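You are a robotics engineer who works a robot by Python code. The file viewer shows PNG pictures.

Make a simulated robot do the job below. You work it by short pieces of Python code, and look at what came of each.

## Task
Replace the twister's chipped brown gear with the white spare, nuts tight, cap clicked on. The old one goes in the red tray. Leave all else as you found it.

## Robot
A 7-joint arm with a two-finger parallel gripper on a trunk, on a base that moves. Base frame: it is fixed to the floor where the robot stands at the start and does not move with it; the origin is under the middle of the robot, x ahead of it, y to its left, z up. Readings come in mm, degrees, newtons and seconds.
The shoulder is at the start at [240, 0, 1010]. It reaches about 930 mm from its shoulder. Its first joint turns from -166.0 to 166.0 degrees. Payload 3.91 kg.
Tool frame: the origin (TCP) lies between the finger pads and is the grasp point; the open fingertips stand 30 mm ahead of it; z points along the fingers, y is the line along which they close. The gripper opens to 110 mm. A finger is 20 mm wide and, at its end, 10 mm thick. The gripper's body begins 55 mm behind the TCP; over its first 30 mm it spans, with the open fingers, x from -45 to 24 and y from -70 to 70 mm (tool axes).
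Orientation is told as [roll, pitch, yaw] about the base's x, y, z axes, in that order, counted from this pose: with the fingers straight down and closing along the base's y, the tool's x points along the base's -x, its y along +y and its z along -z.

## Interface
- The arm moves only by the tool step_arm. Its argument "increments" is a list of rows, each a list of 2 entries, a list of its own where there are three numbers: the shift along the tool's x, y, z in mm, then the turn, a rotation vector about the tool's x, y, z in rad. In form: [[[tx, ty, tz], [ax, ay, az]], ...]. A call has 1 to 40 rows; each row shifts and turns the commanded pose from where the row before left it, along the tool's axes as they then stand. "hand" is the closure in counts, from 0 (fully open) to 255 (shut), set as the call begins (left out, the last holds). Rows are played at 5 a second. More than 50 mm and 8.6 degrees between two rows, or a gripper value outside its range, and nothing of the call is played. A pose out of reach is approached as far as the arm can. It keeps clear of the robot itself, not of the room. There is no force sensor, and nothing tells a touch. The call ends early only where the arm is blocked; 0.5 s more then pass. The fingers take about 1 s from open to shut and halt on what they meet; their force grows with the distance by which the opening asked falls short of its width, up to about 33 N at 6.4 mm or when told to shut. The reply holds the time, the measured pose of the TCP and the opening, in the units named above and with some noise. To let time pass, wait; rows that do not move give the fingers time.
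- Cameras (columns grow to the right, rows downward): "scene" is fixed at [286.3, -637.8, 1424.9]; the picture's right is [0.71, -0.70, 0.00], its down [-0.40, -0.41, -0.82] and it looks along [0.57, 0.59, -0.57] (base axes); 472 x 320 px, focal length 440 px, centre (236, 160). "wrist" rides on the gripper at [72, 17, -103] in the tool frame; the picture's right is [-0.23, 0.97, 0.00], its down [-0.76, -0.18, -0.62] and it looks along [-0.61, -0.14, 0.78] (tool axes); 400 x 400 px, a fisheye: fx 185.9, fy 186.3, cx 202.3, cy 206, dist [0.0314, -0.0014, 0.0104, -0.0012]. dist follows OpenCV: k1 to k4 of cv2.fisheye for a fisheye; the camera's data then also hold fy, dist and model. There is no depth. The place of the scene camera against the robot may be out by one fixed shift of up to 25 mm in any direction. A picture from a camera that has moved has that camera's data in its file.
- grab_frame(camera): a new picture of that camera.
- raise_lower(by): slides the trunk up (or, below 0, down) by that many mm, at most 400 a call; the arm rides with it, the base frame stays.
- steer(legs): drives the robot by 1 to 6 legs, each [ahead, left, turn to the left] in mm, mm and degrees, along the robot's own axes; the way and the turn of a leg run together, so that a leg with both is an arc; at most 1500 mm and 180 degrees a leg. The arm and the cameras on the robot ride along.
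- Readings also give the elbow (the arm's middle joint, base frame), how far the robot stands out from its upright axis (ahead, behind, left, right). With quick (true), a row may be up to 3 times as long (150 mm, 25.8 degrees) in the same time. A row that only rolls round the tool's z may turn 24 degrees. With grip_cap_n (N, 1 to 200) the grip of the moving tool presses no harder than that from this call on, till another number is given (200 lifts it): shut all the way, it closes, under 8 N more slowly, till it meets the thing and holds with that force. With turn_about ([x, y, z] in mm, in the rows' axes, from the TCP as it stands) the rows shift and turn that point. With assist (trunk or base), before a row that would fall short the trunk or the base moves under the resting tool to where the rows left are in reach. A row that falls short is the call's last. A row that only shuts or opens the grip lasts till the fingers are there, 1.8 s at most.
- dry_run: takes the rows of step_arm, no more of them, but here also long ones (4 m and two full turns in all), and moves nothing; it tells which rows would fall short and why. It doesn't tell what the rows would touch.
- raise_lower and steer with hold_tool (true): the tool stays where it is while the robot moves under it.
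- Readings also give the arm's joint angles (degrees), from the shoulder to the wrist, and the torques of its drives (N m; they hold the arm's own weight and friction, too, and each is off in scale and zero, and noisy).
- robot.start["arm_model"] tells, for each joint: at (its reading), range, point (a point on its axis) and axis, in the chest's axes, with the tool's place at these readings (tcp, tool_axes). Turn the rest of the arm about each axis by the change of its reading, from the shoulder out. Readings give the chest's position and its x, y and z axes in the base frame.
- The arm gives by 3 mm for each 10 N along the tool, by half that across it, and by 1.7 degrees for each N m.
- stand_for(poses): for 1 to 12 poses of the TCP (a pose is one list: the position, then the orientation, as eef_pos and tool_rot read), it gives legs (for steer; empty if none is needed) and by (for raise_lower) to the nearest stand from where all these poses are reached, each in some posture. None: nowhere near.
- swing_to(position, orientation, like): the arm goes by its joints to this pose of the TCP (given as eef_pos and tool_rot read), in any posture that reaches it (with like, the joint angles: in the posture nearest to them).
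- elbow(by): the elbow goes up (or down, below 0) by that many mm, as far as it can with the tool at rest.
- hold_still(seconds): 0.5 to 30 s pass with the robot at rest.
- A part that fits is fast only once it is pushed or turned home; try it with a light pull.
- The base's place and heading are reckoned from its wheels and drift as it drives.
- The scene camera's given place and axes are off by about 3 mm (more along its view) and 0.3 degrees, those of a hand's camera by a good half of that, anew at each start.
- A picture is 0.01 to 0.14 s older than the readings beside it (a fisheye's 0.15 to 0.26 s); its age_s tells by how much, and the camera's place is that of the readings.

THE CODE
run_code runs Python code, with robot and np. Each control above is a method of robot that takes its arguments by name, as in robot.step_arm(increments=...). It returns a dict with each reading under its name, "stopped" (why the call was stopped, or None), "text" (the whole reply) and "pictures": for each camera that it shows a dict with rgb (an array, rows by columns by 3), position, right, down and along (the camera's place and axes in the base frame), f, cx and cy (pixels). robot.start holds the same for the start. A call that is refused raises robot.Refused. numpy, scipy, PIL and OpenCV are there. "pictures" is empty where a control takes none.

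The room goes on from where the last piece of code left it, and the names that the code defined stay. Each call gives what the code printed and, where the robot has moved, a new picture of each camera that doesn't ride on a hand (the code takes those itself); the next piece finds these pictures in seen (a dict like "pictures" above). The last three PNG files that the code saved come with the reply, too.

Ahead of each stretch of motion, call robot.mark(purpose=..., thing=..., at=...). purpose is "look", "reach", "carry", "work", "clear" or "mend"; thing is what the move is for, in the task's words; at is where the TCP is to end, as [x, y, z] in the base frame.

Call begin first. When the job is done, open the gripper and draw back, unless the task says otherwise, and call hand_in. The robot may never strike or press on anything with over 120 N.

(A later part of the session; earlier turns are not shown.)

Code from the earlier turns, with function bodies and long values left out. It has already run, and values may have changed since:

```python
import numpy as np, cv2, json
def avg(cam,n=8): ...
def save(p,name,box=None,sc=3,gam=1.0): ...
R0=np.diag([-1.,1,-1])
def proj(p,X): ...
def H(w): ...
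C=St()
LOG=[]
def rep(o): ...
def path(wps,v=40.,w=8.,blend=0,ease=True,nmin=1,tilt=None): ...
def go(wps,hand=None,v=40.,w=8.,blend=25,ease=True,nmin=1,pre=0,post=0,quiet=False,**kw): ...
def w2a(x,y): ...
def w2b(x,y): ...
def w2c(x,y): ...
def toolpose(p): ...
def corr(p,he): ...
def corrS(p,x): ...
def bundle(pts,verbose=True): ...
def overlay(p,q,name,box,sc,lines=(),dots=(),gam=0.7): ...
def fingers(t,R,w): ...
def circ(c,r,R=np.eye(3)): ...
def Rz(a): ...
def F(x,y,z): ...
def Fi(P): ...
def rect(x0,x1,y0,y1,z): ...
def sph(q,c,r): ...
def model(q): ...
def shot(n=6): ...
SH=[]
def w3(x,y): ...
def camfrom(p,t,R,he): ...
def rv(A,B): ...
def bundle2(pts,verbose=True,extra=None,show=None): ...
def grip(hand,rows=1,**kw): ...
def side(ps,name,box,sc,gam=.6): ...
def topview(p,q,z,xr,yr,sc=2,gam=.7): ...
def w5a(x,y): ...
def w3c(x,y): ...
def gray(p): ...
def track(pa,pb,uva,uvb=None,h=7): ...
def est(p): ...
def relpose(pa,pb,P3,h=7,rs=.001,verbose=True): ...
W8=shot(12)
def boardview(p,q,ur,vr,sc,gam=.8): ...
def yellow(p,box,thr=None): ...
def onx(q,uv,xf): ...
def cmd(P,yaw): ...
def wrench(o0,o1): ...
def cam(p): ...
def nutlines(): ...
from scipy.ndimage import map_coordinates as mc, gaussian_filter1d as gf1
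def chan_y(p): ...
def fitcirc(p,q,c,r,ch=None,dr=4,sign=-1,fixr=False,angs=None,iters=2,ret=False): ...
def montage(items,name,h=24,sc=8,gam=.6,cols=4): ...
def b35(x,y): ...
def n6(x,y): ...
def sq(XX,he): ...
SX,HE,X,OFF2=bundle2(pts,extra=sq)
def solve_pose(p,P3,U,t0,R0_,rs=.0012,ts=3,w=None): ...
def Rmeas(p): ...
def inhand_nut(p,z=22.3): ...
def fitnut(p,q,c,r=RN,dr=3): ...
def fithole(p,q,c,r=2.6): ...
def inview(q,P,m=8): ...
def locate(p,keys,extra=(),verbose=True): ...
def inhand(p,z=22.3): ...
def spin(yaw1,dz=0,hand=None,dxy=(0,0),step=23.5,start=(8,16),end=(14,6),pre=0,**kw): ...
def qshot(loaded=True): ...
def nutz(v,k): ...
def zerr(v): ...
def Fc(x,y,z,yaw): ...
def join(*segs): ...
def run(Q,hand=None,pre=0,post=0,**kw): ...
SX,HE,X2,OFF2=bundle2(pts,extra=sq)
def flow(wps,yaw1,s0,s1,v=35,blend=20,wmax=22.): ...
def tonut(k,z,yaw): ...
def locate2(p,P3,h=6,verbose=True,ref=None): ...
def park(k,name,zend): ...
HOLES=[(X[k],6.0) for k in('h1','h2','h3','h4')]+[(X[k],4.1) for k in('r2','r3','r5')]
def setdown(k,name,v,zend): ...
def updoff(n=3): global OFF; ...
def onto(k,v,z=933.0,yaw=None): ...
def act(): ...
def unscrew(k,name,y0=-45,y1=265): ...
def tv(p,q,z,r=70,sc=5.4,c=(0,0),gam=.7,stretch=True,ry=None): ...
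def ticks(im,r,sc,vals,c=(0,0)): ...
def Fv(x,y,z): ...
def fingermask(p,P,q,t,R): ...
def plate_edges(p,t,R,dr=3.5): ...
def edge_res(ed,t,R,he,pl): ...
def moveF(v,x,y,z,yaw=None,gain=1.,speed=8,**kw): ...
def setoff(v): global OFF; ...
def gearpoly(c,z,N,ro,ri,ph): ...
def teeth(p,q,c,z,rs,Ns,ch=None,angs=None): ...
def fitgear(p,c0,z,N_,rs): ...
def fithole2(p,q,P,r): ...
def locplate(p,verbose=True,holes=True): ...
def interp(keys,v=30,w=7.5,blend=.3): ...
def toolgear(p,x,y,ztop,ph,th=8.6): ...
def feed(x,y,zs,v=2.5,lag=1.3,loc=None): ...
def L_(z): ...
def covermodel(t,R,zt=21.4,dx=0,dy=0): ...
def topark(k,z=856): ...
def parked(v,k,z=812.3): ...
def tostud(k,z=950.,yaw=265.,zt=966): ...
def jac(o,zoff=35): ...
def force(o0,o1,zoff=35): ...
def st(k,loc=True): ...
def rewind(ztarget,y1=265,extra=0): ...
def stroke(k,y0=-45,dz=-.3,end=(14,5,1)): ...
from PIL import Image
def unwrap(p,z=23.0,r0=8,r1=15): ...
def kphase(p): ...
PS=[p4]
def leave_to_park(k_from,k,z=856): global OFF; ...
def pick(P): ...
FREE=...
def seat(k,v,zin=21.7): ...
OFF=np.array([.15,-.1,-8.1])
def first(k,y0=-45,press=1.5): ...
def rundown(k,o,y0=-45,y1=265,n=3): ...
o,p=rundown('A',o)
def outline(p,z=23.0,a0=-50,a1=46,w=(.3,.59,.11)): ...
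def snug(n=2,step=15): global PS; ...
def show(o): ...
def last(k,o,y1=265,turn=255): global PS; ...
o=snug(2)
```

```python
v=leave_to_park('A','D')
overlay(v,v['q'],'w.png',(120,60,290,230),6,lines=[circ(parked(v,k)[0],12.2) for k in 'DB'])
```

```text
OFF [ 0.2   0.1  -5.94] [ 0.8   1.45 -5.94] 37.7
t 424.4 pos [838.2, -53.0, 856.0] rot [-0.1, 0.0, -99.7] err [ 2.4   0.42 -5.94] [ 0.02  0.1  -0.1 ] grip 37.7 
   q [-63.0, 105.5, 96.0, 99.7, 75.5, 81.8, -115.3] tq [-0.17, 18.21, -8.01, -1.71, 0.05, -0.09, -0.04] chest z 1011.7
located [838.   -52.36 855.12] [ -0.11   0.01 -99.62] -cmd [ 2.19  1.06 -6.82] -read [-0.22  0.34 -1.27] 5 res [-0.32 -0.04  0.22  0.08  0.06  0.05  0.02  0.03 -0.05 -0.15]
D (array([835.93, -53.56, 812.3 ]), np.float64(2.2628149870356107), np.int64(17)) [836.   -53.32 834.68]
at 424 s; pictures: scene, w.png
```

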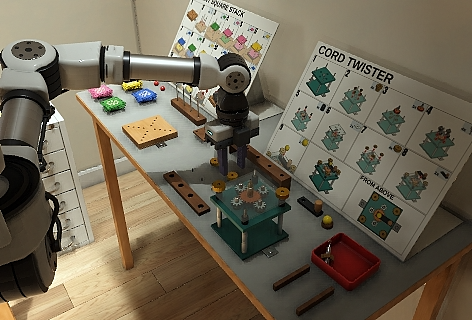

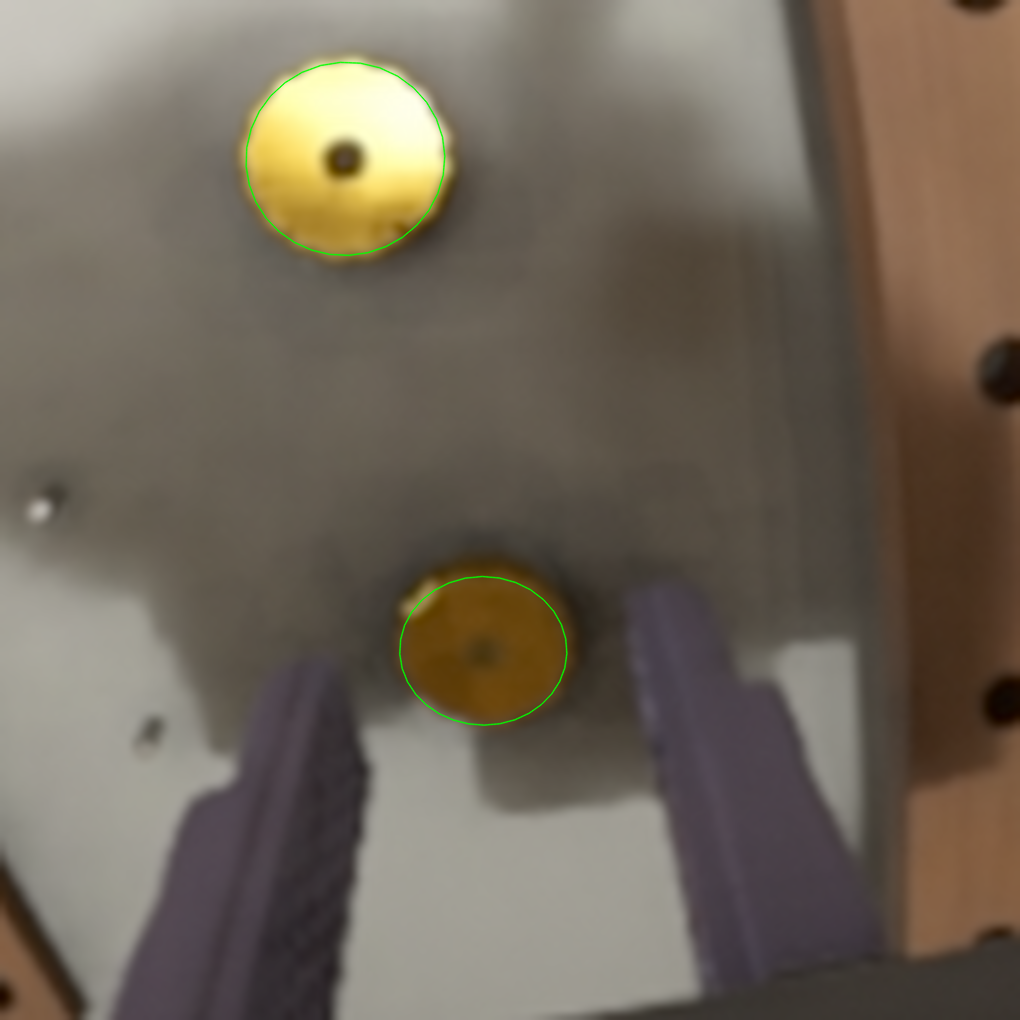

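```python
OFF=np.array([.9,.6,-6.3])
v,o=pick([836.1,-53.5])
if 22.5<o['grip_width']<25:
    OFF=(OFF+v['bt']-v['cp'])/2
    v=tostud('D',zt=976); FREE=LOG[-1][2]
save(v,'w.png',(120,90,290,260),6)
```

```text
located [836.41 -53.72 833.67] [ -0.14   0.   -99.67] -cmd [ 1.21  0.38 -6.33] -read [ 0.35 -0.58 -0.7 ] 5 res [-0.41  0.03  0.21  0.    0.03 -0.03 -0.01  0.06  0.02 -0.1 ]
(array([-0.89, -0.29, 22.3 ]), np.float64(2.21), np.int64(15), array([201.9 , 179.83])) 23.5
t 429.6 pos [691.8, -234.7, 949.7] rot [0.2, -0.1, -95.0] err [ 0.64 -0.96 -6.62] [-0.12 -0.19  0.  ] grip 23.5 
   q [-57.7, 109.4, 74.9, 126.1, 65.7, 90.1, -156.1] tq [0.5, 13.6, -6.57, -2.67, 0.06, -0.04, -0.08] chest z 1011.0
plate: tcp in F [-42.59 -41.93 949.75] rpy [  0.13  -0.08 -85.15] -cmd [ 0.51  0.69 -6.56] -read [0.27 1.   0.25] {'x0': (14, 0.2), 'x1': (38, 0.09), 'y0': (13, 0.2), 'y1': (40, 0.15)} holes [-0.03 -0.06]
stud [-42.03 -42.03 910.5 ] inhand (array([-0.43, -0.05, 22.3 ]), np.float64(2.47), np.int64(24), array([202.07, 179.28]))
at 430 s; pictures: scene, w.png
```

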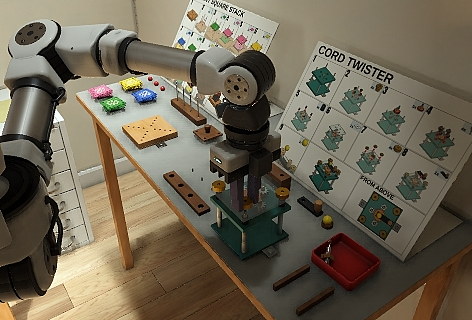

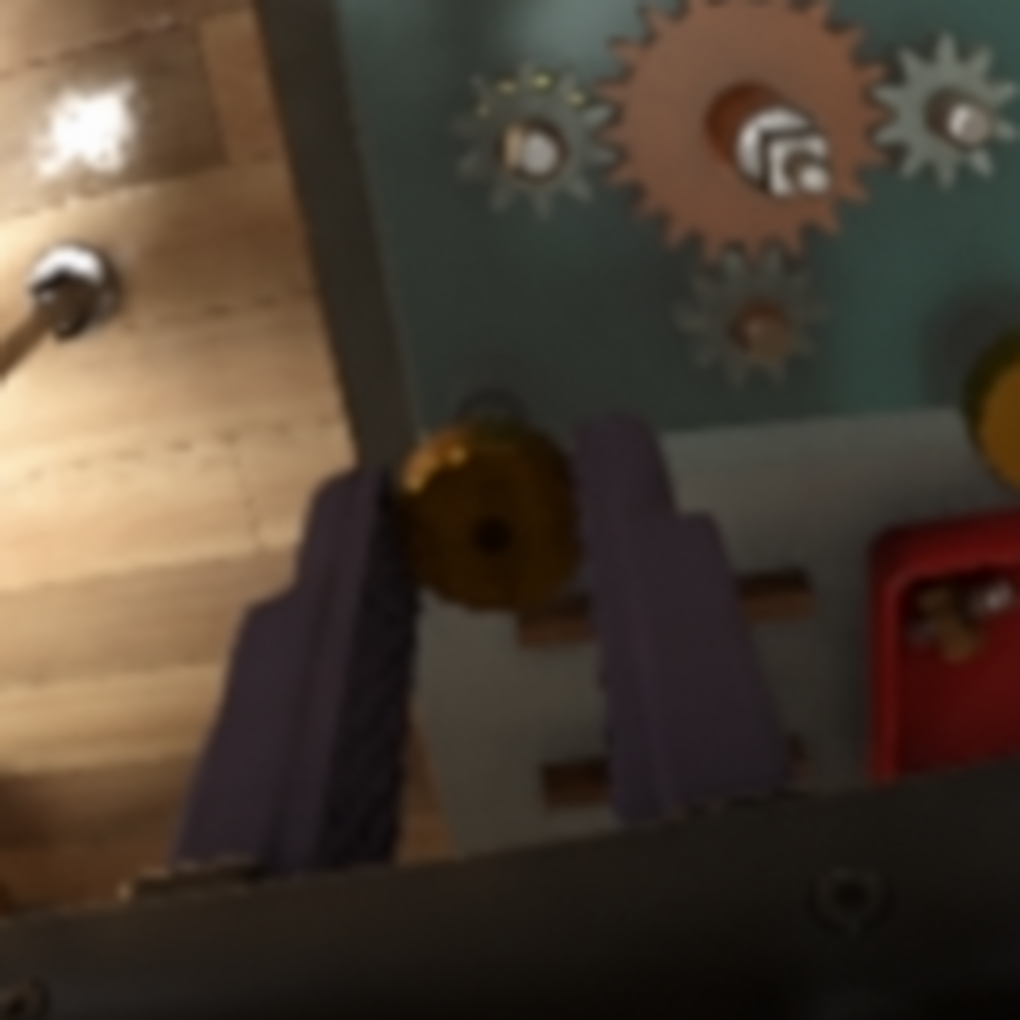

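```python
SQ1=v; SQ1b=avg('wrist',12)
OFF=np.array([.7,.4,-6.5])
p,ok=seat('D',v)
if ok and nutz(p,'D')[0]<915.3:
    f=force(FREE,LOG[-1][2])[0]
    o,p=first('D',press=float(np.clip(1.5-.3*f[2],.3,1.8)))
save(p,'w.png',(120,90,290,260),6)
```

```text
aim [-42.08 -41.94   0.  ]
t 430.9 tcp [-42.2  -41.87 942.75] read [-41.77 -42.22 941.87] cmd+OFF [-42.08 -41.94 941.  ] yaw [0.2, -0.1, -95.0] -95.0 F [-0.37 -0.15  0.01] j7 -0.07 grip 23.5 None
t 432.2 tcp [-42.5  -42.3  935.38] read [-42.37 -42.12 934.98] cmd+OFF [-42.12 -41.96 934.3 ] yaw [0.1, -0.1, -95.1] -95.0 F [-1.19 -1.55 -0.17] j7 -0.05 grip 23.5 None
(np.float64(914.0864652473562), array([-0.4 ,  0.14])) [201.99 179.05]
press [-0.92 -0.35  5.56]
t 436.3 tcp [-41.97 -42.44 934.52] read [-41.21 -42.79 935.16] cmd+OFF [-42.03 -42.03 932.15] yaw [-0.1, 0.0, -45.2] -45 F [-0.58 -2.21  3.36] j7 -0.1 grip 23.5 None
      nut (np.float64(913.5268711175578), array([-0.2 , -0.13])) [202.05 179.24]
at 436 s; pictures: scene, w.png
```

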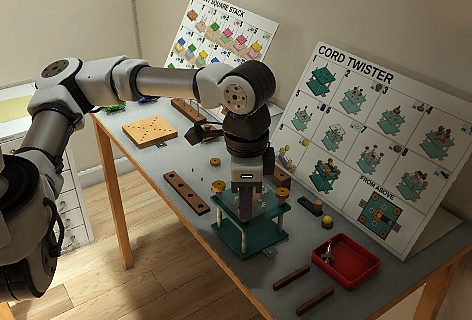

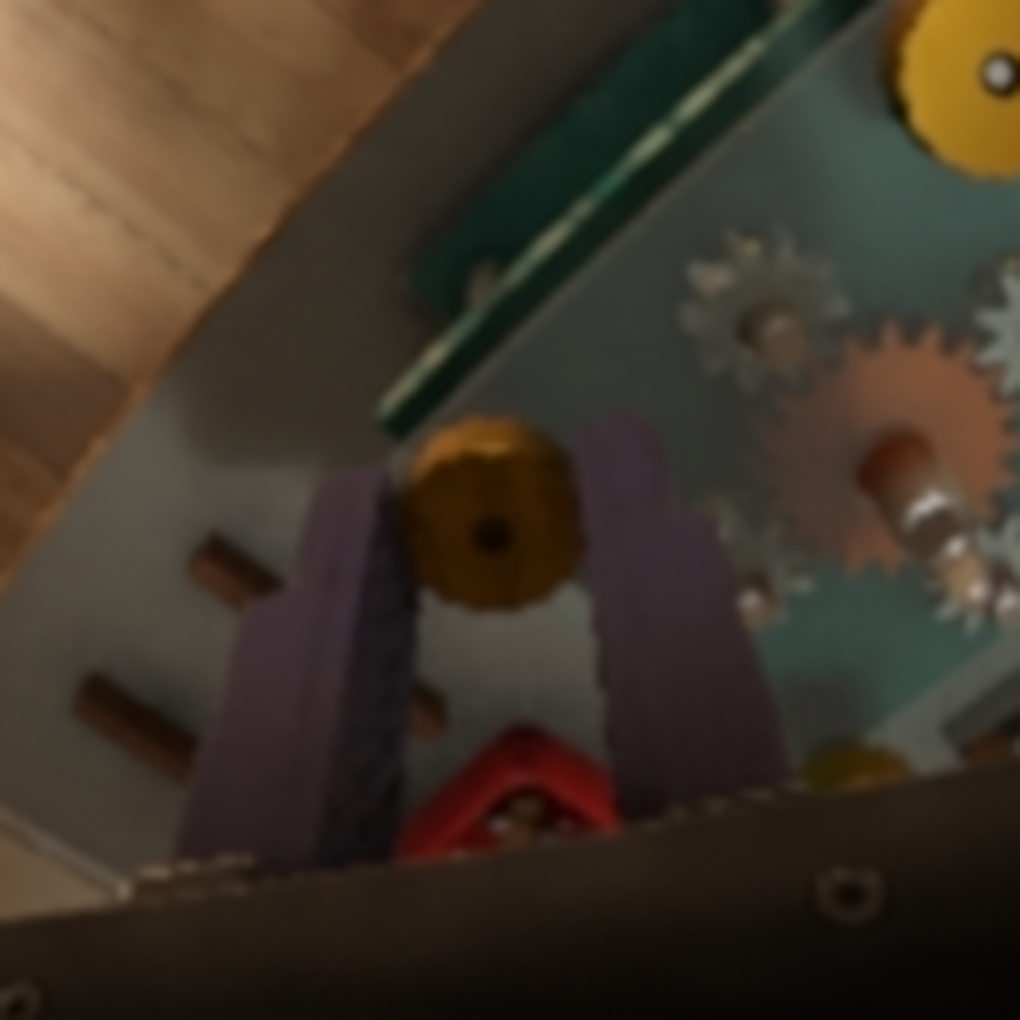

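```python
o,p=rundown('D',o)
save(p,'w.png',(120,90,290,260),6)
```

```text
back [-41.36 -41.57 936.09] [ 1.44  0.74 -3.71] None
t 445.0 tcp [-42.34 -42.32 934.15] read [-42.02 -41.99 934.55] cmd+OFF [-42.03 -42.03 932.61] yaw [-0.1, 0.0, -44.9] -45 F [ 0.19 -0.4  -3.43] j7 -0.11 grip 23.8 None
      nut (np.float64(912.625445971762), array([-0.21, -0.13])) [202.27 179.28]
   back [-42.66 -41.11 933.97] [ 0.24  1.42 -4.17] None
t 453.4 tcp [-43.13 -41.88 933.48] read [-41.91 -41.71 934.21] cmd+OFF [-42.03 -42.03 930.95] yaw [0.1, 0.1, -45.0] -45 F [-2.36  0.97 -3.87] j7 -0.06 grip 23.8 None
      nut (np.float64(911.6039961270213), array([-0.19, -0.13])) [202.6 180.1]
   back [-41.99 -41.91 933.36] [ 0.76  0.51 -2.63] None
t 462.9 tcp [-42.67 -42.17 931.82] read [-41.82 -42.13 932.2 ] cmd+OFF [-42.03 -42.03 928.8 ] yaw [0.1, 0.1, -44.9] -45 F [-0.13 -0.18 -3.05] j7 -0.1 grip 23.3 None
      nut (np.float64(910.6910040300604), array([-0.23, -0.15])) [202.37 179.95]
at 463 s; pictures: scene, w.png
```

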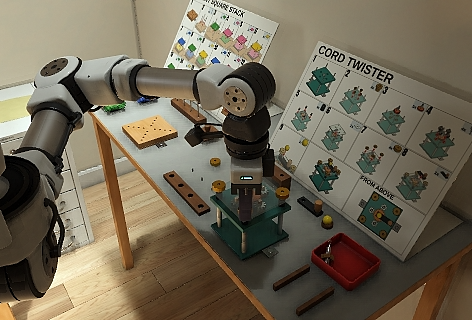

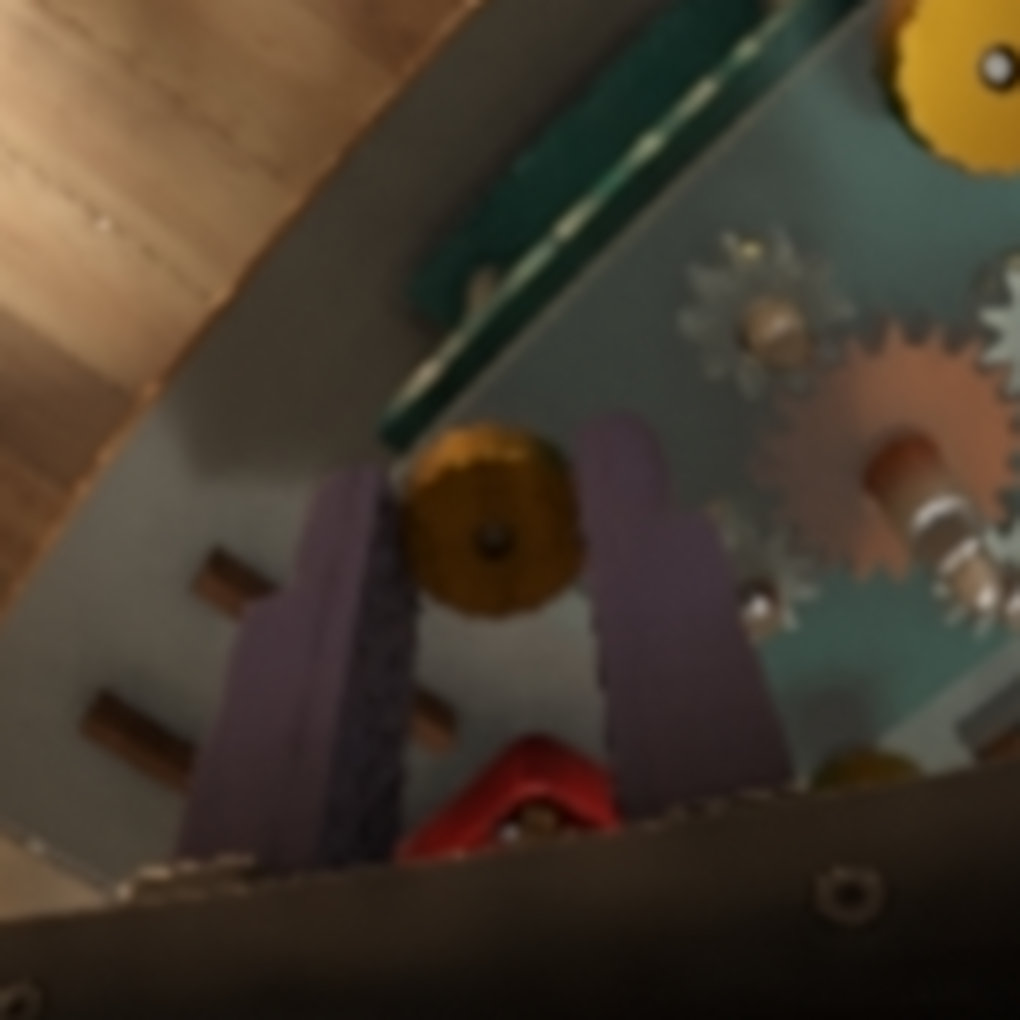

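```python
o=last('D',o)
o=snug(2)
```

```text
back [-42.12 -42.37 932.9 ] [ 0.55  0.09 -1.99] None
10 yaw lag 0.4 [-0.09, 13.63, -6.62, -1.65, -0.17, 0.71, 0.32] 23.6 None 471.9 knurl (0.12, -10.1) [ 0.38  0.18 22.3 ]
-5.0 yaw lag 0.1 [0.72, 13.06, -6.53, -2.02, -0.27, -0.11, 0.06] 23.6 None 473.2 knurl (0.14, 4.4) [-0.41  0.16 22.3 ]
-20.0 yaw lag 0.6 [0.72, 13.51, -6.73, -1.82, 0.15, 0.13, 0.29] 23.7 None 474.4 knurl (0.2, -1.4) [ 0.56  0.04 22.3 ]
at 474 s; pictures: scene, o.png
```

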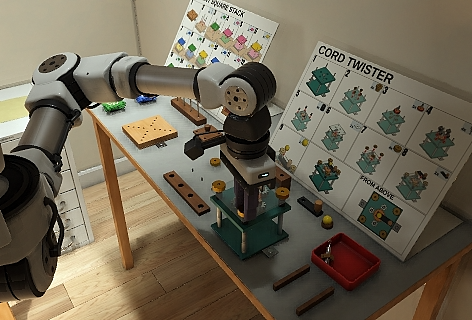

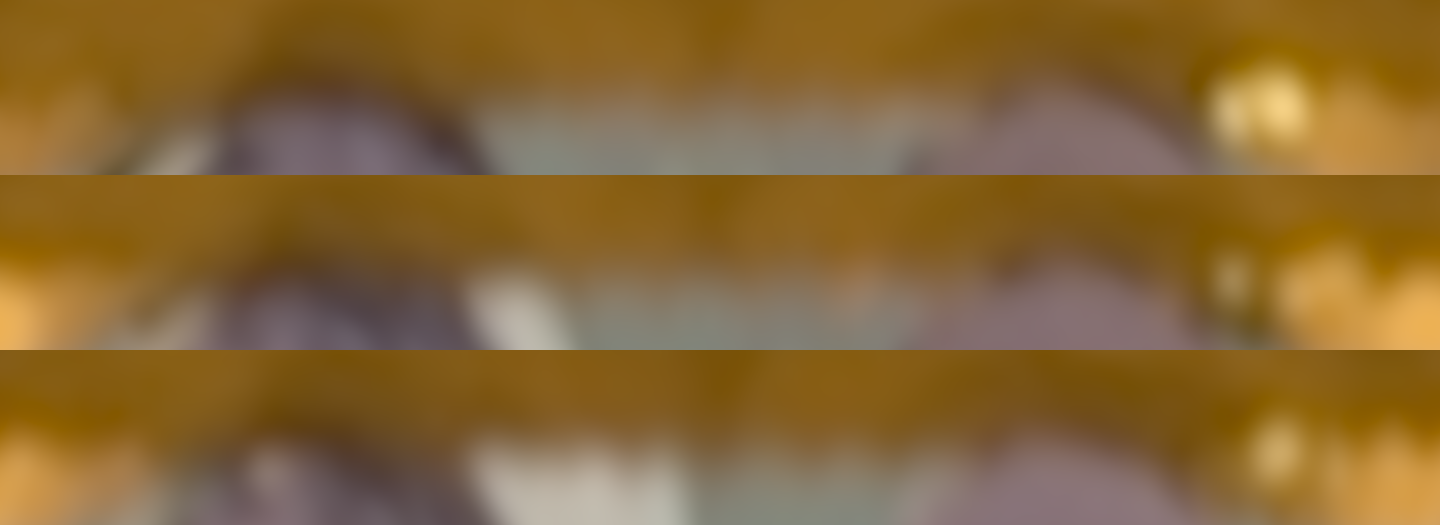

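```python
for i,s in enumerate(SH):
    f=Fi(s['t']); 
    if abs(abs(f[0])-42)<3 and abs(abs(f[1])-42)<3 and 930<f[2]<952:
        k={(-1,1):'A',(1,1):'B',(1,-1):'C',(-1,-1):'D'}[(int(np.sign(f[0])),int(np.sign(f[1])))]
        try:
            kp=kphase(s); y=s['rread'][2]
            print(i,k,np.round(f[2],1),'yaw',y,'grip',s['grip'],kp,'world',round((kp[1]+y+11.25)%22.5-11.25,1),inhand(s)[1:3])
        except Exception as e: print(i,k,e)
```

```text
13 C 933.2 yaw -44.9 grip 38.4 (0.17, -4.9) world -4.8 (np.float64(2.87), np.int64(24))
14 C 932.5 yaw -45.3 grip 23.2 (0.19, -4.0) world -4.3 (np.float64(2.95), np.int64(23))
15 C 932.7 yaw -85.0 grip 23.2 (0.14, -6.7) world -1.7 (np.float64(2.85), np.int64(23))
16 C 933.3 yaw -44.9 grip 33.8 (0.16, -0.8) world -0.7 (np.float64(2.62), np.int64(22))
17 C 932.9 yaw 62.1 grip 23.9 (0.22, 0.1) world -5.3 (np.float64(2.47), np.int64(20))
18 C 932.1 yaw 169.2 grip 23.9 (0.28, 3.0) world -7.8 (np.float64(2.62), np.int64(24))
19 C 933.8 yaw -84.8 grip 23.9 (0.33, -1.1) world 4.1 (np.float64(2.61), np.int64(19))
20 C 933.8 yaw -84.8 grip 23.9 (0.46, -0.4) world 4.8 (np.float64(2.66), np.int64(22))
21 C 933.3 yaw -45.1 grip 32.8 (0.17, 4.3) world 4.2 (np.float64(2.65), np.int64(22))
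22 C 933.6 yaw 62.0 grip 23.5 (0.14, 8.2) world 2.7 (np.float64(2.62), np.int64(22))
23 C 933.7 yaw 168.8 grip 23.5 (0.14, 3.1) world -8.1 (np.float64(2.64), np.int64(24))
24 C 934.1 yaw -84.6 grip 23.5 (0.31, 1.2) world 6.6 (np.float64(2.59), np.int64(21))
25 C 934.1 yaw -44.8 grip 33.3 (0.08, 9.4) world 9.6 (np.float64(2.58), np.int64(24))
26 C 935.3 yaw 62.1 grip 23.6 (0.11, -10.0) world 7.1 (np.float64(2.67), np.int64(24))
27 C 934.8 yaw 169.2 grip 23.6 (0.16, 2.0) world -8.8 (np.float64(2.55), np.int64(23))
28 C 934.8 yaw -85.2 grip 23.6 (0.07, -5.9) world -1.1 (np.float64(2.61), np.int64(22))
29 C 935.6 yaw -44.9 grip 33.5 (0.23, -5.4) world -5.3 (np.float64(2.55), np.int64(23))
30 C 935.1 yaw 62.2 grip 23.8 (0.18, -4.4) world -9.7 (np.float64(2.58), np.int64(24))
31 C 937.3 yaw 169.1 grip 23.8 (0.38, -3.5) world 8.1 (np.float64(2.56), np.int64(24))
32 C 940.0 yaw -99.4 grip 23.8 (0.2, -6.7) world 6.4 (np.float64(2.64), np.int64(24))
37 D 947.9 yaw -45.1 grip 36.6 (0.19, 1.0) world 0.9 (np.float64(2.71), np.int64(13))
38 D 937.2 yaw -99.3 grip 23.3 (0.17, -0.3) world -9.6 (np.float64(2.69), np.int64(17))
39 D 939.9 yaw -99.5 grip 23.3 (0.23, -1.6) world -11.1 (np.float64(2.67), np.int64(20))
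42 A 949.3 yaw -45.0 grip 37.3 (0.21, -9.3) world -9.3 (np.float64(2.88), np.int64(12))
43 A 932.7 yaw -44.9 grip 37.3 (0.14, -3.7) world -3.6 (np.float64(2.77), np.int64(24))
44 A 938.6 yaw -99.2 grip 23.6 (0.21, -0.6) world -9.8 (np.float64(2.62), np.int64(24))
47 B 948.0 yaw -45.3 grip 37.3 (0.22, -5.0) world -5.3 (np.float64(2.0), np.int64(15))
48 B 938.8 yaw -99.5 grip 23.3 (0.23, 0.9) world -8.6 (np.float64(2.6), np.int64(24))
93 C 949.3 yaw -95.0 grip 23.8 (0.61, -7.8) world 9.7 (np.float64(2.63), np.int64(24))
94 C 942.2 yaw -94.9 grip 23.8 (0.16, 0.3) world -4.6 (np.float64(2.75), np.int64(24))
95 C 936.4 yaw -94.8 grip 23.8 (0.31, -5.2) world -10.0 (np.float64(2.74), np.int64(23))
96 C 935.4 yaw -94.9 grip 23.5 (0.21, -4.8) world -9.7 (np.float64(2.77), np.int64(23))
97 C 935.5 yaw -94.9 grip 23.5 (0.35, -5.1) world -10.0 (np.float64(2.69), np.int64(24))
98 C 934.9 yaw -45.4 grip 23.5 (0.18, -6.3) world -6.7 (np.float64(2.65), np.int64(24))
99 C 934.4 yaw -45.1 grip 23.3 (0.17, -3.0) world -3.1 (np.float64(2.57), np.int64(23))
100 C 934.1 yaw -44.8 grip 23.9 (0.13, 1.1) world 1.3 (np.float64(2.62), np.int64(24))
101 C 933.2 yaw -45.3 grip 23.4 (0.1, 4.6) world 4.3 (np.float64(2.89), np.int64(20))
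102 C 934.6 yaw 43.6 grip 23.2 (0.14, -8.9) world -10.3 (np.float64(2.82), np.int64(23))
105 A 951.0 yaw -95.2 grip 23.2 (0.16, -0.7) world -5.9 (np.float64(2.58), np.int64(22))
106 A 940.6 yaw -95.2 grip 23.2 (0.1, -2.0) world -7.2 (np.float64(2.66), np.int64(20))
107 A 935.2 yaw -95.2 grip 23.2 (0.12, 0.2) world -5.0 (np.float64(2.59), np.int64(22))
108 A 934.5 yaw -44.8 grip 23.2 (0.2, -2.0) world -1.8 (np.float64(2.6), np.int64(21))
109 A 934.2 yaw -44.8 grip 23.5 (0.14, 1.3) world 1.5 (np.float64(2.65), np.int64(24))
110 A 932.8 yaw -45.0 grip 24.0 (0.09, 10.0) world 10.0 (np.float64(2.65), np.int64(23))
111 A 933.5 yaw -45.1 grip 23.4 (0.12, -6.7) world -6.8 (np.float64(2.81), np.int64(23))
114 D 949.3 yaw -95.0 grip 23.5 (0.4, 2.6) world -2.4 (np.float64(2.47), np.int64(24))
115 D 941.3 yaw -95.0 grip 23.5 (0.27, 0.1) world -4.9 (np.float64(2.46), np.int64(21))
116 D 934.8 yaw -95.1 grip 23.5 (0.18, -0.6) world -5.7 (np.float64(2.57), np.int64(20))
117 D 934.9 yaw -45.2 grip 23.5 (0.2, -0.1) world -0.3 (np.float64(2.6), np.int64(24))
118 D 934.1 yaw -44.9 grip 23.8 (0.14, 3.2) world 3.3 (np.float64(2.73), np.int64(24))
119 D 933.8 yaw -45.0 grip 23.8 (0.1, 7.9) world 7.9 (np.float64(2.55), np.int64(20))
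120 D 932.1 yaw -44.9 grip 23.3 (0.1, -8.5) world -8.4 (np.float64(2.86), np.int64(23))
at 474 s; pictures: none, as the robot has not moved
```

```python
v=leave_to_park('D','B')
overlay(v,v['q'],'w.png',(120,60,290,230),6,lines=[circ(parked(v,k)[0],12.2) for k in 'B'])
```

```text
OFF [ 0.2   0.1  -1.82] [ 1.79 -0.45 -1.82] 37.9
t 479.2 pos [846.5, 17.4, 855.7] rot [0.1, -0.2, -99.5] err [-0.52  0.78 -2.12] [-0.21 -0.07  0.1 ] grip 37.9 
   q [-66.3, 107.2, 99.0, 93.2, 73.0, 80.3, -104.8] tq [-0.2, 19.2, -8.03, -2.2, 0.06, -0.1, -0.02] chest z 1009.2
located [846.77  15.84 855.23] [  0.03  -0.11 -99.46] -cmd [-0.25 -0.78 -2.59] -read [ 1.17 -1.49 -0.58] 3 res [-0.16  0.13  0.35  0.03 -0.01 -0.14]
B (array([847.69,  16.36, 812.3 ]), np.float64(2.657429344868135), np.int64(17)) [847.22  16.72 831.4 ]
at 479 s; pictures: scene, w.png
```

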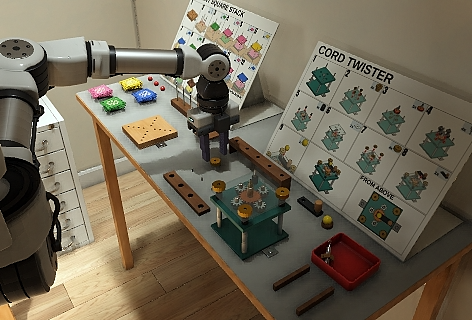

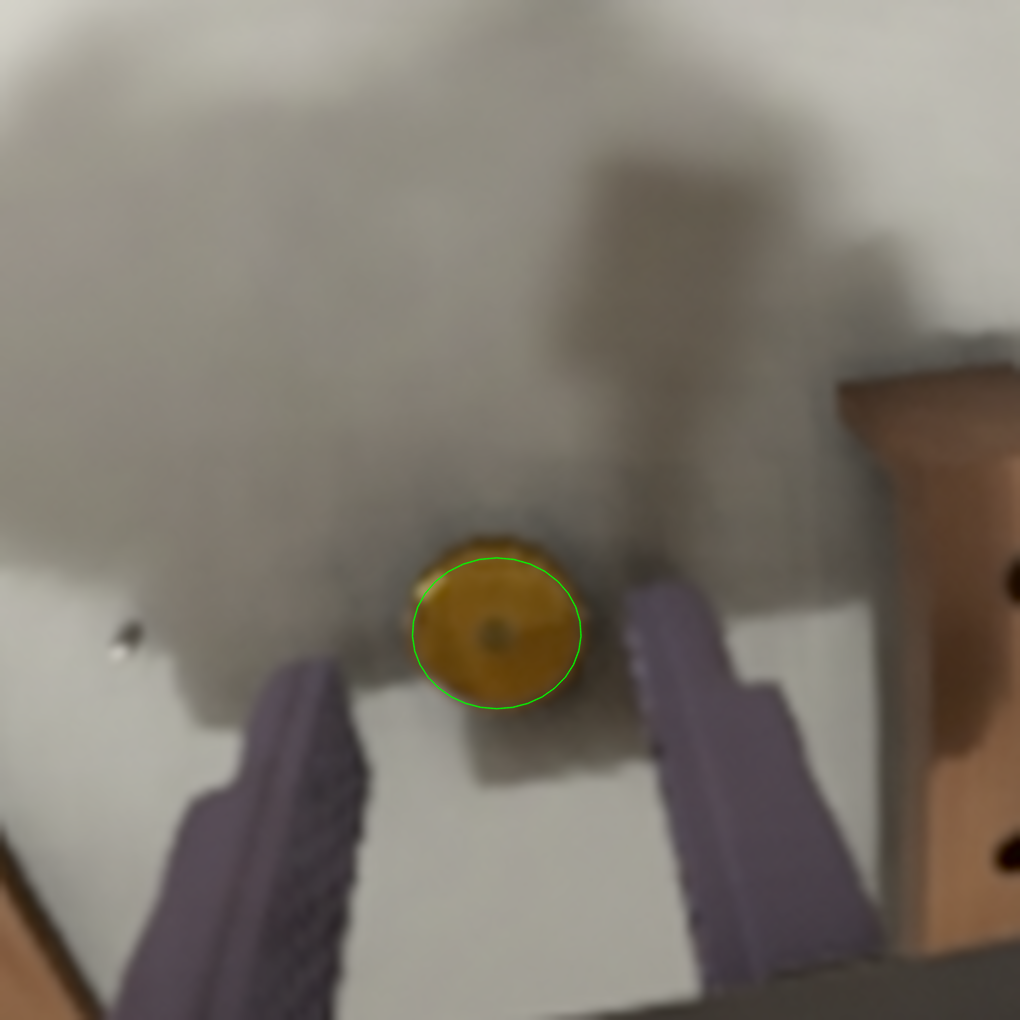

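```python
OFF=np.array([.4,-.1,-2.2])
v,o=pick([847.6,16.6])
if 22.5<o['grip_width']<25:
    OFF=(OFF+v['bt']-v['cp'])/2
    v=tostud('B',yaw=273.); FREE=LOG[-1][2]
save(v,'w.png',(120,90,290,260),6)
```

```text
located [848.36  16.97 834.22] [  0.07  -0.15 -99.49] -cmd [ 1.16  0.27 -1.68] -read [-0.06 -0.03  0.07] 1 res [-0.  0.]
(array([ 0.01, -1.01, 22.3 ]), np.float64(3.02), np.int64(10), array([200.74, 179.05])) 23.2
t 484.0 pos [788.0, -163.7, 948.5] rot [0.0, 0.3, -86.9] err [-0.66  1.21 -3.44] [0.3  0.02 0.1 ] grip 23.2 
   q [-58.6, 110.6, 82.7, 109.2, 68.3, 90.0, -145.0] tq [0.48, 15.26, -7.21, -2.81, 0.16, -0.12, -0.08] chest z 1011.6
plate: tcp in F [ 40.01  43.08 948.87] rpy [ -0.03   0.21 -77.  ] -cmd [-1.05  1.48 -3.08] -read [ 0.14  0.45 -0.02] {'x0': (27, 0.1), 'x1': (4, 0.12)} holes [-0.29 -0.57 -0.05 -0.05 -0.01  0.17]
stud [ 42.05  42.02 910.35] inhand (array([-0.92, -0.32, 22.3 ]), np.float64(2.57), np.int64(19), array([201.88, 179.87]))
at 484 s; pictures: scene, w.png
```

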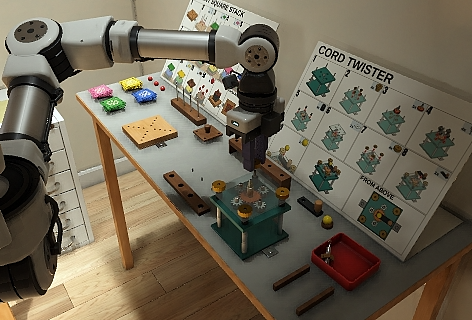

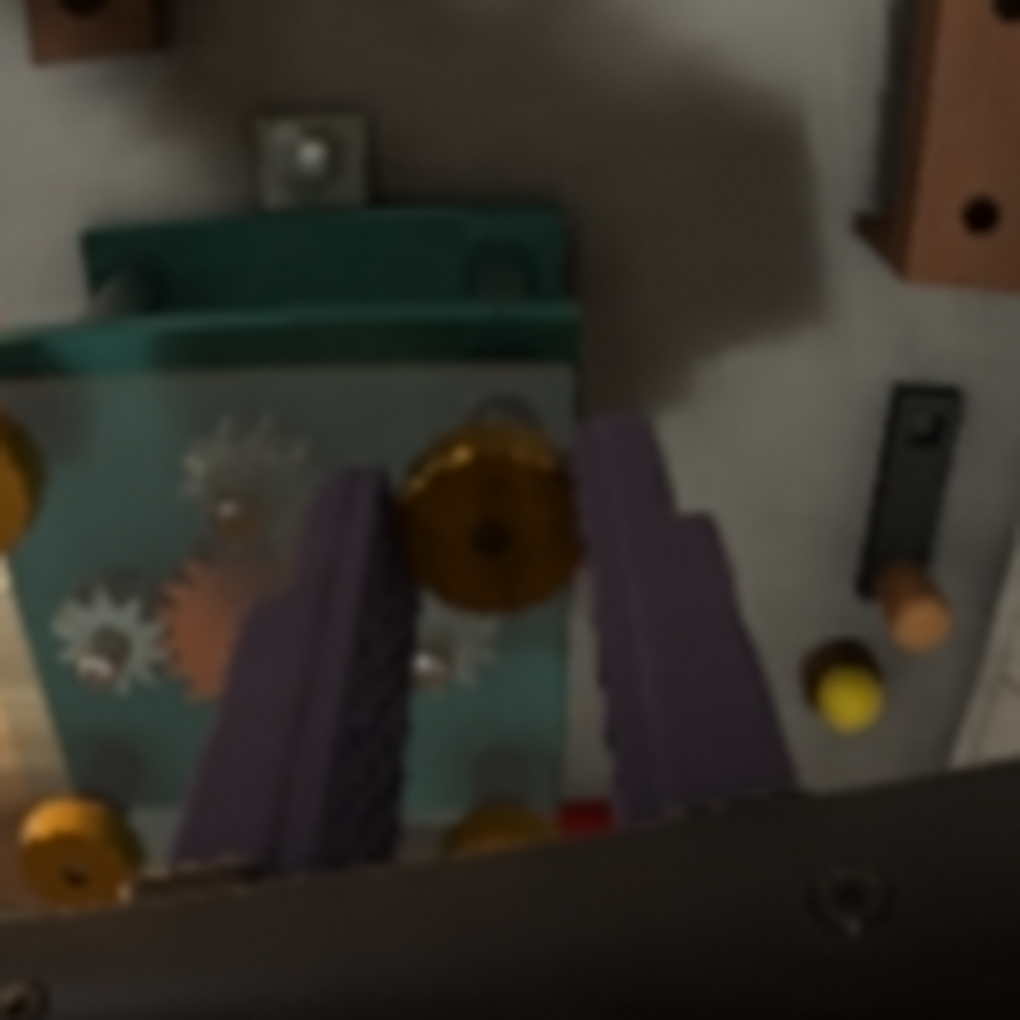

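```python
OFF=np.array([-.1,.6,-2.6])
ih=inhand(v,21.7)[0]; e=C.R@np.r_[ih[:2],0]; P=X['B'][:2]-e[:2]; print(Fi(np.r_[P,0]))
o=go([cmd(np.r_[P,946.3],C.yaw)],v=3,post=1,quiet=True); v2=st('B'); print(v2['bt']-v2['cp'], v2['bt'][:2]-P)
```

```text
[42.14 42.63  0.  ]
t 484.9 tcp [ 42.63  43.51 946.94] read [ 41.58  42.21 947.57] cmd+OFF [ 42.14  42.63 946.3 ] yaw [0.0, 0.3, -86.9] -87.0 F [ 0.37  0.03 -0.91] j7 -0.08 grip 23.2 None
[ 0.53  1.37 -1.96] [0.63 0.77]
at 485 s; pictures: scene
```

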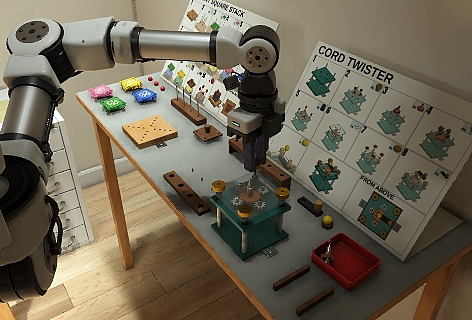

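```python
def seat(k,v,zin=21.7,via=True):
    ih=inhand(v,zin)[0]; e=C.R@np.r_[ih[:2],0]; P=X[k][:2]-e[:2]; print('aim',Fi(np.r_[P,0]))
    o=go([cmd(np.r_[P,941.],C.yaw)],v=2.5,post=1,quiet=True); p=st(k); f=force(FREE,o)[0]
    if f[2]>3.5: print('caught'); return p,False
    d=np.clip(.12*f[:2],-.5,.5); d=F(d[0],d[1],0)[:2]-F(0,0,0)[:2]
    o=go([cmd(np.r_[P+d,934.3],C.yaw)],v=2.5,post=1,quiet=True); p=st(k); print(nutz(p,k),inhand(p)[3])
    return p,True
OFF=np.array([.1,.75,-2.3])
p,ok=seat('B',v)
if ok and (p['t'][2]+p['read'][2])/2<937:
    f=force(FREE,LOG[-1][2])[0]
    o,p=first('B',y0=-37,press=float(np.clip(1.5-.3*f[2],.3,1.8)))
save(p,'w.png',(120,90,290,260),6)
```

```text
aim [42.14 42.63  0.  ]
t 486.1 tcp [ 42.29  43.4  941.51] read [ 42.05  42.46 942.48] cmd+OFF [ 42.14  42.63 941.  ] yaw [0.0, 0.2, -86.9] -87.0 F [-0.39 -0.53  2.02] j7 -0.08 grip 23.2 None
t 487.4 tcp [ 41.68  41.95 934.42] read [ 41.4   41.71 935.27] cmd+OFF [ 42.09  42.57 934.3 ] yaw [-0.1, 0.1, -87.0] -87.0 F [-1.28 -3.46  0.43] j7 -0.11 grip 23.2 None
(np.float64(913.5988393753773), array([-0.28,  0.05])) [202.18 179.69]
press [-1.04 -2.59  2.5 ]
t 491.4 tcp [ 41.87  41.82 933.66] read [ 41.52  42.82 933.65] cmd+OFF [ 42.05  42.02 932.33] yaw [-0.1, 0.3, -37.0] -37 F [-2.48 -0.74  1.31] j7 -0.11 grip 23.1 None
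      nut (np.float64(912.5382719831241), array([-0.14, -0.12])) [202.16 179.67]
at 491 s; pictures: scene, w.png
```

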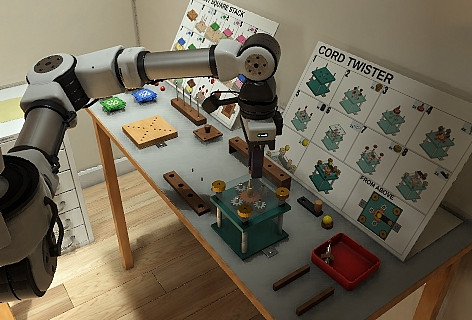

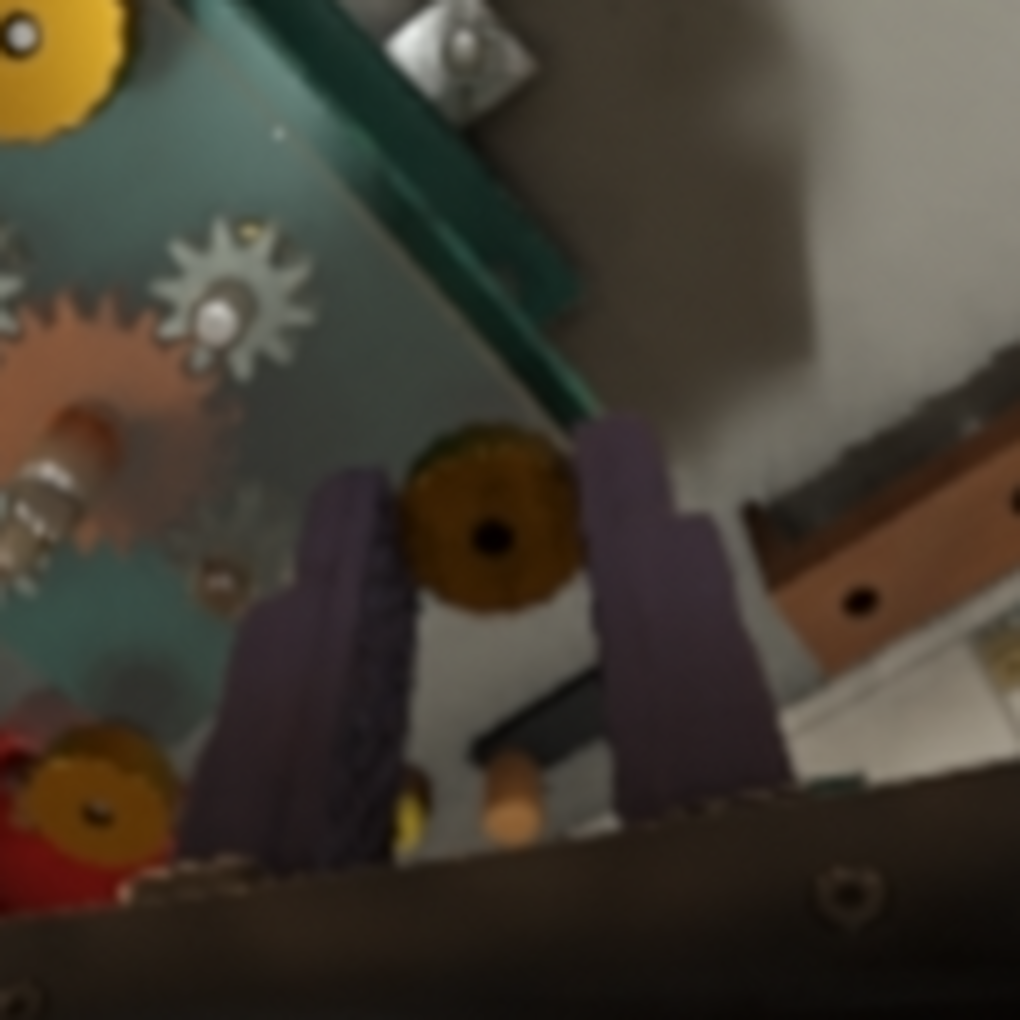

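```python
o,p=rundown('B',o,y0=-37,y1=273)
save(p,'w.png',(120,90,290,260),6)
```

```text
back [ 42.72  41.85 934.41] [ 0.73  0.47 -2.26] None
t 499.8 tcp [ 41.68  41.93 933.54] read [ 42.77  41.57 933.92] cmd+OFF [ 42.05  42.02 933.68] yaw [-0.2, 0.3, -36.9] -37 F [-0.68 -1.72 -3.2 ] j7 -0.08 grip 23.5 None
      nut (np.float64(912.1569333293269), array([-0.1 , -0.09])) [202.33 179.75]
   back [ 41.96  42.72 934.85] [ 0.13  1.46 -0.86] None
t 508.1 tcp [ 41.3   42.07 933.88] read [ 41.69  41.24 934.46] cmd+OFF [ 42.05  42.02 932.72] yaw [-0.2, 0.2, -37.1] -37 F [-2.64  0.04 -0.97] j7 -0.07 grip 23.5 None
      nut (np.float64(911.1575355737644), array([-0.1 , -0.09])) [202.48 179.26]
   back [ 42.82  41.85 933.56] [ 0.83  0.45 -0.63] None
t 516.9 tcp [ 41.64  41.84 932.16] read [ 41.61  41.96 932.86] cmd+OFF [ 42.05  42.02 931.2 ] yaw [-0.3, 0.5, -36.7] -37 F [-2.33 -0.62 -3.72] j7 -0.04 grip 23.4 None
      nut (np.float64(910.120220190392), array([-0.2 , -0.17])) [202.32 179.32]
at 517 s; pictures: scene, w.png
```

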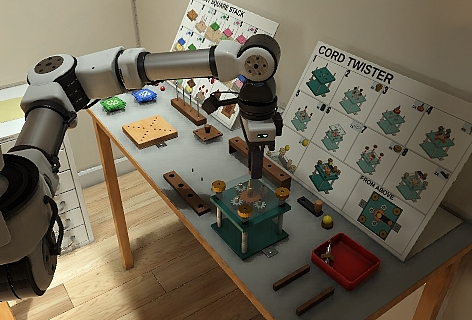

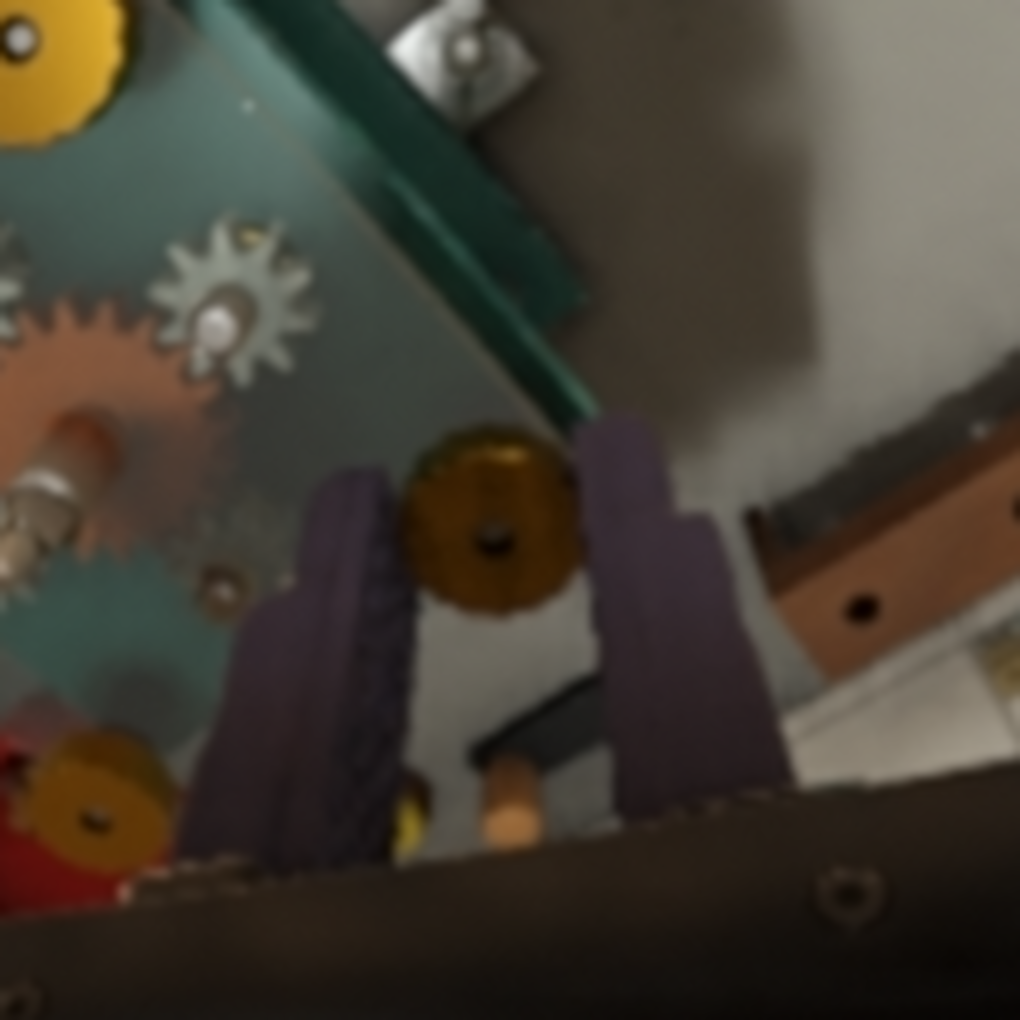

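```python
o=last('B',o,y1=273)
o=snug(2)
```

```text
back [ 42.67  42.21 932.79] [0.75 0.83 0.56] None
18 yaw lag 0.7 [0.26, 15.72, -7.52, -0.85, 0.01, -0.08, 0.26] 23.7 None 525.2 knurl (0.34, -9.1) [ 0.84  0.06 22.3 ]
3.0 yaw lag 0.5 [0.35, 15.53, -8.0, -0.89, 0.12, -0.08, 0.05] 23.6 None 526.2 knurl (0.19, 3.5) [-0.11  0.23 22.3 ]
-12.0 yaw lag 1.0 [0.62, 15.65, -7.8, -1.58, 0.16, 0.03, 0.29] 23.7 None 527.4 knurl (0.18, -2.2) [ 0.59  0.08 22.3 ]
at 527 s; pictures: scene, o.png
```

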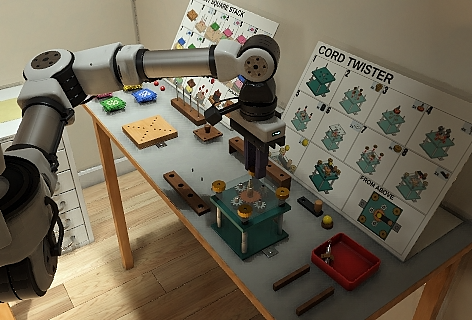

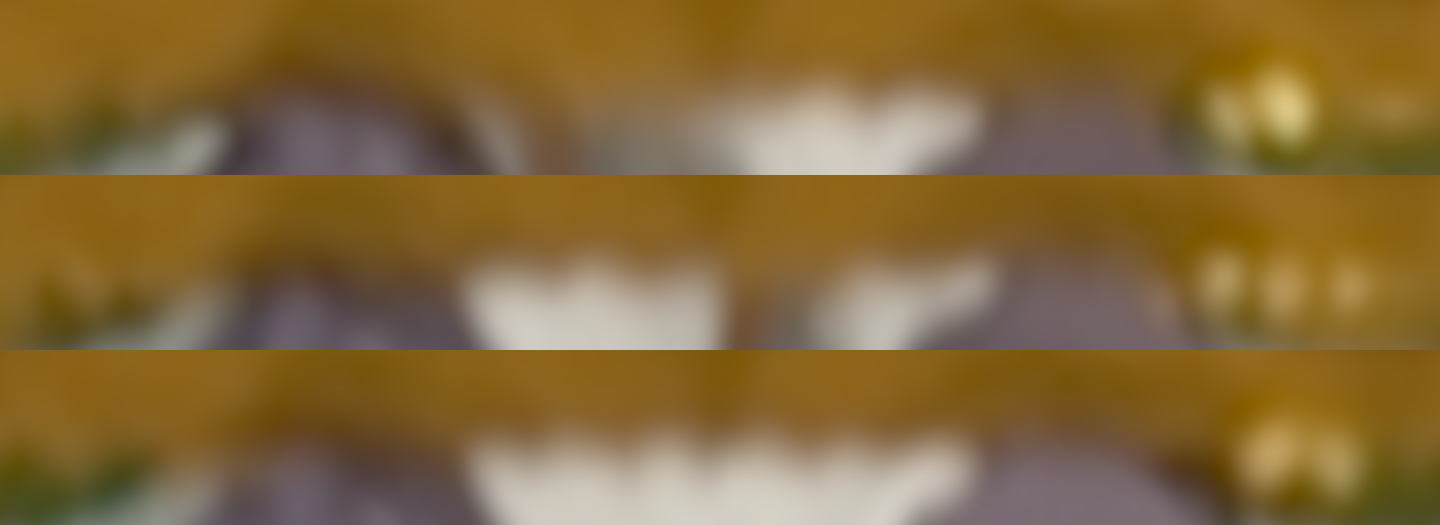

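```python
robot.mark(purpose='clear',thing='nut',at=list(np.r_[X['B'][:2],945]))
o=go([(C.p[0],C.p[1],C.p[2]+.3,C.yaw)],hand=H(34),ease=False,post=1,quiet=True)
a=act(); OFF=np.r_[.3,.4,a[2]-C.p[2]]; print('OFF',OFF,a-C.p,o['grip_width'])
YK=80.4
robot.mark(purpose='reach',thing='crank',at=list(F(147.5,5,832.5)))
P=np.array(Fc(147.5,5,858,0)[:3]); zt=962-OFF[2]
Q=flow([(C.p[0],C.p[1],zt),(P[0],P[1],zt),P],YK,20,85,v=28,wmax=16)
print(np.round([np.r_[Fi(q[:3]),q[3]] for q in Q],1))
o=run(Q,post=2,quick=True)
K0=qshot(False); locate2(K0,HOLES)
side([W8,K0],'w.png',(110,40,300,240),4.5,.7)
```

```text
OFF [0.3  0.4  0.56] [1.29 0.42 0.56] 33.7
[[ 42.1  41.3 945.9 -11.5]
 [ 57.2  36.  961.2   1.9]
 [ 77.6  28.9 961.4  17.8]
 [ 98.   21.7 961.4  33.7]
 [118.4  14.6 961.4  49.6]
 [138.6   7.6 959.3  65.5]
 [147.3   4.6 938.1  79.6]
 [147.3   4.6 910.3  80.4]
 [147.3   4.6 882.5  80.4]
 [147.3   4.6 864.4  80.4]
 [147.3   4.6 857.4  80.4]]
t 531.0 pos [887.0, -219.1, 855.9] rot [-0.1, 0.2, 80.5] err [ 0.3   0.65 -1.54] [-0.21 -0.07  0.1 ] grip 33.7 
   q [-40.3, 102.6, 95.1, 90.6, 77.3, 84.8, 50.3] tq [0.28, 18.44, -7.69, -1.75, 0.13, -0.15, 0.01] chest z 1010.8
Traceback (most recent call last):
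  File "code50", line 12, in locate2
    t,R,e=solve_pose(p,PP,U,t0,R00,ts=1.5)
          ~~~~~~~~~~^^^^^^^^^^^^^^^^^^^^^^
  File "code33", line 4, in solve_pose
    o=least_squares(f,np.zeros(6),loss='soft_l1'); return t0+o.x[:3],Rot.from_rotvec(o.x[3:]/300).as_matrix()@R0_,o.fun[:2*len(P3)]*.2
  File "code33", line 3, in f
    def f(x): return np.r_[((proj(camfrom(p,t0+x[:3],Rot.from_rotvec(x[3:]/300).as_matrix()@R0_,HE),P3)-U)*w[:,None]).ravel()/.2,x[3:]/300/rs,x[:3]/ts]
                             ~~~~^^^^^^^^^^^^^^^^^^^^^^^^^^^^^^^^^^^^^^^^^^^^^^^^^^^^^^^^^^^^^^^^^^^^^^
  File "code3", line 11, in proj
    X=np.atleast_2d(np.array(X,float)); c=(X-p['position'])@axes(p).T
                                           ~^~~~~~~~~~~~~~
ValueError: operands could not be broadcast together with shapes (1,0) (3,)
at 531 s; pictures: scene
```

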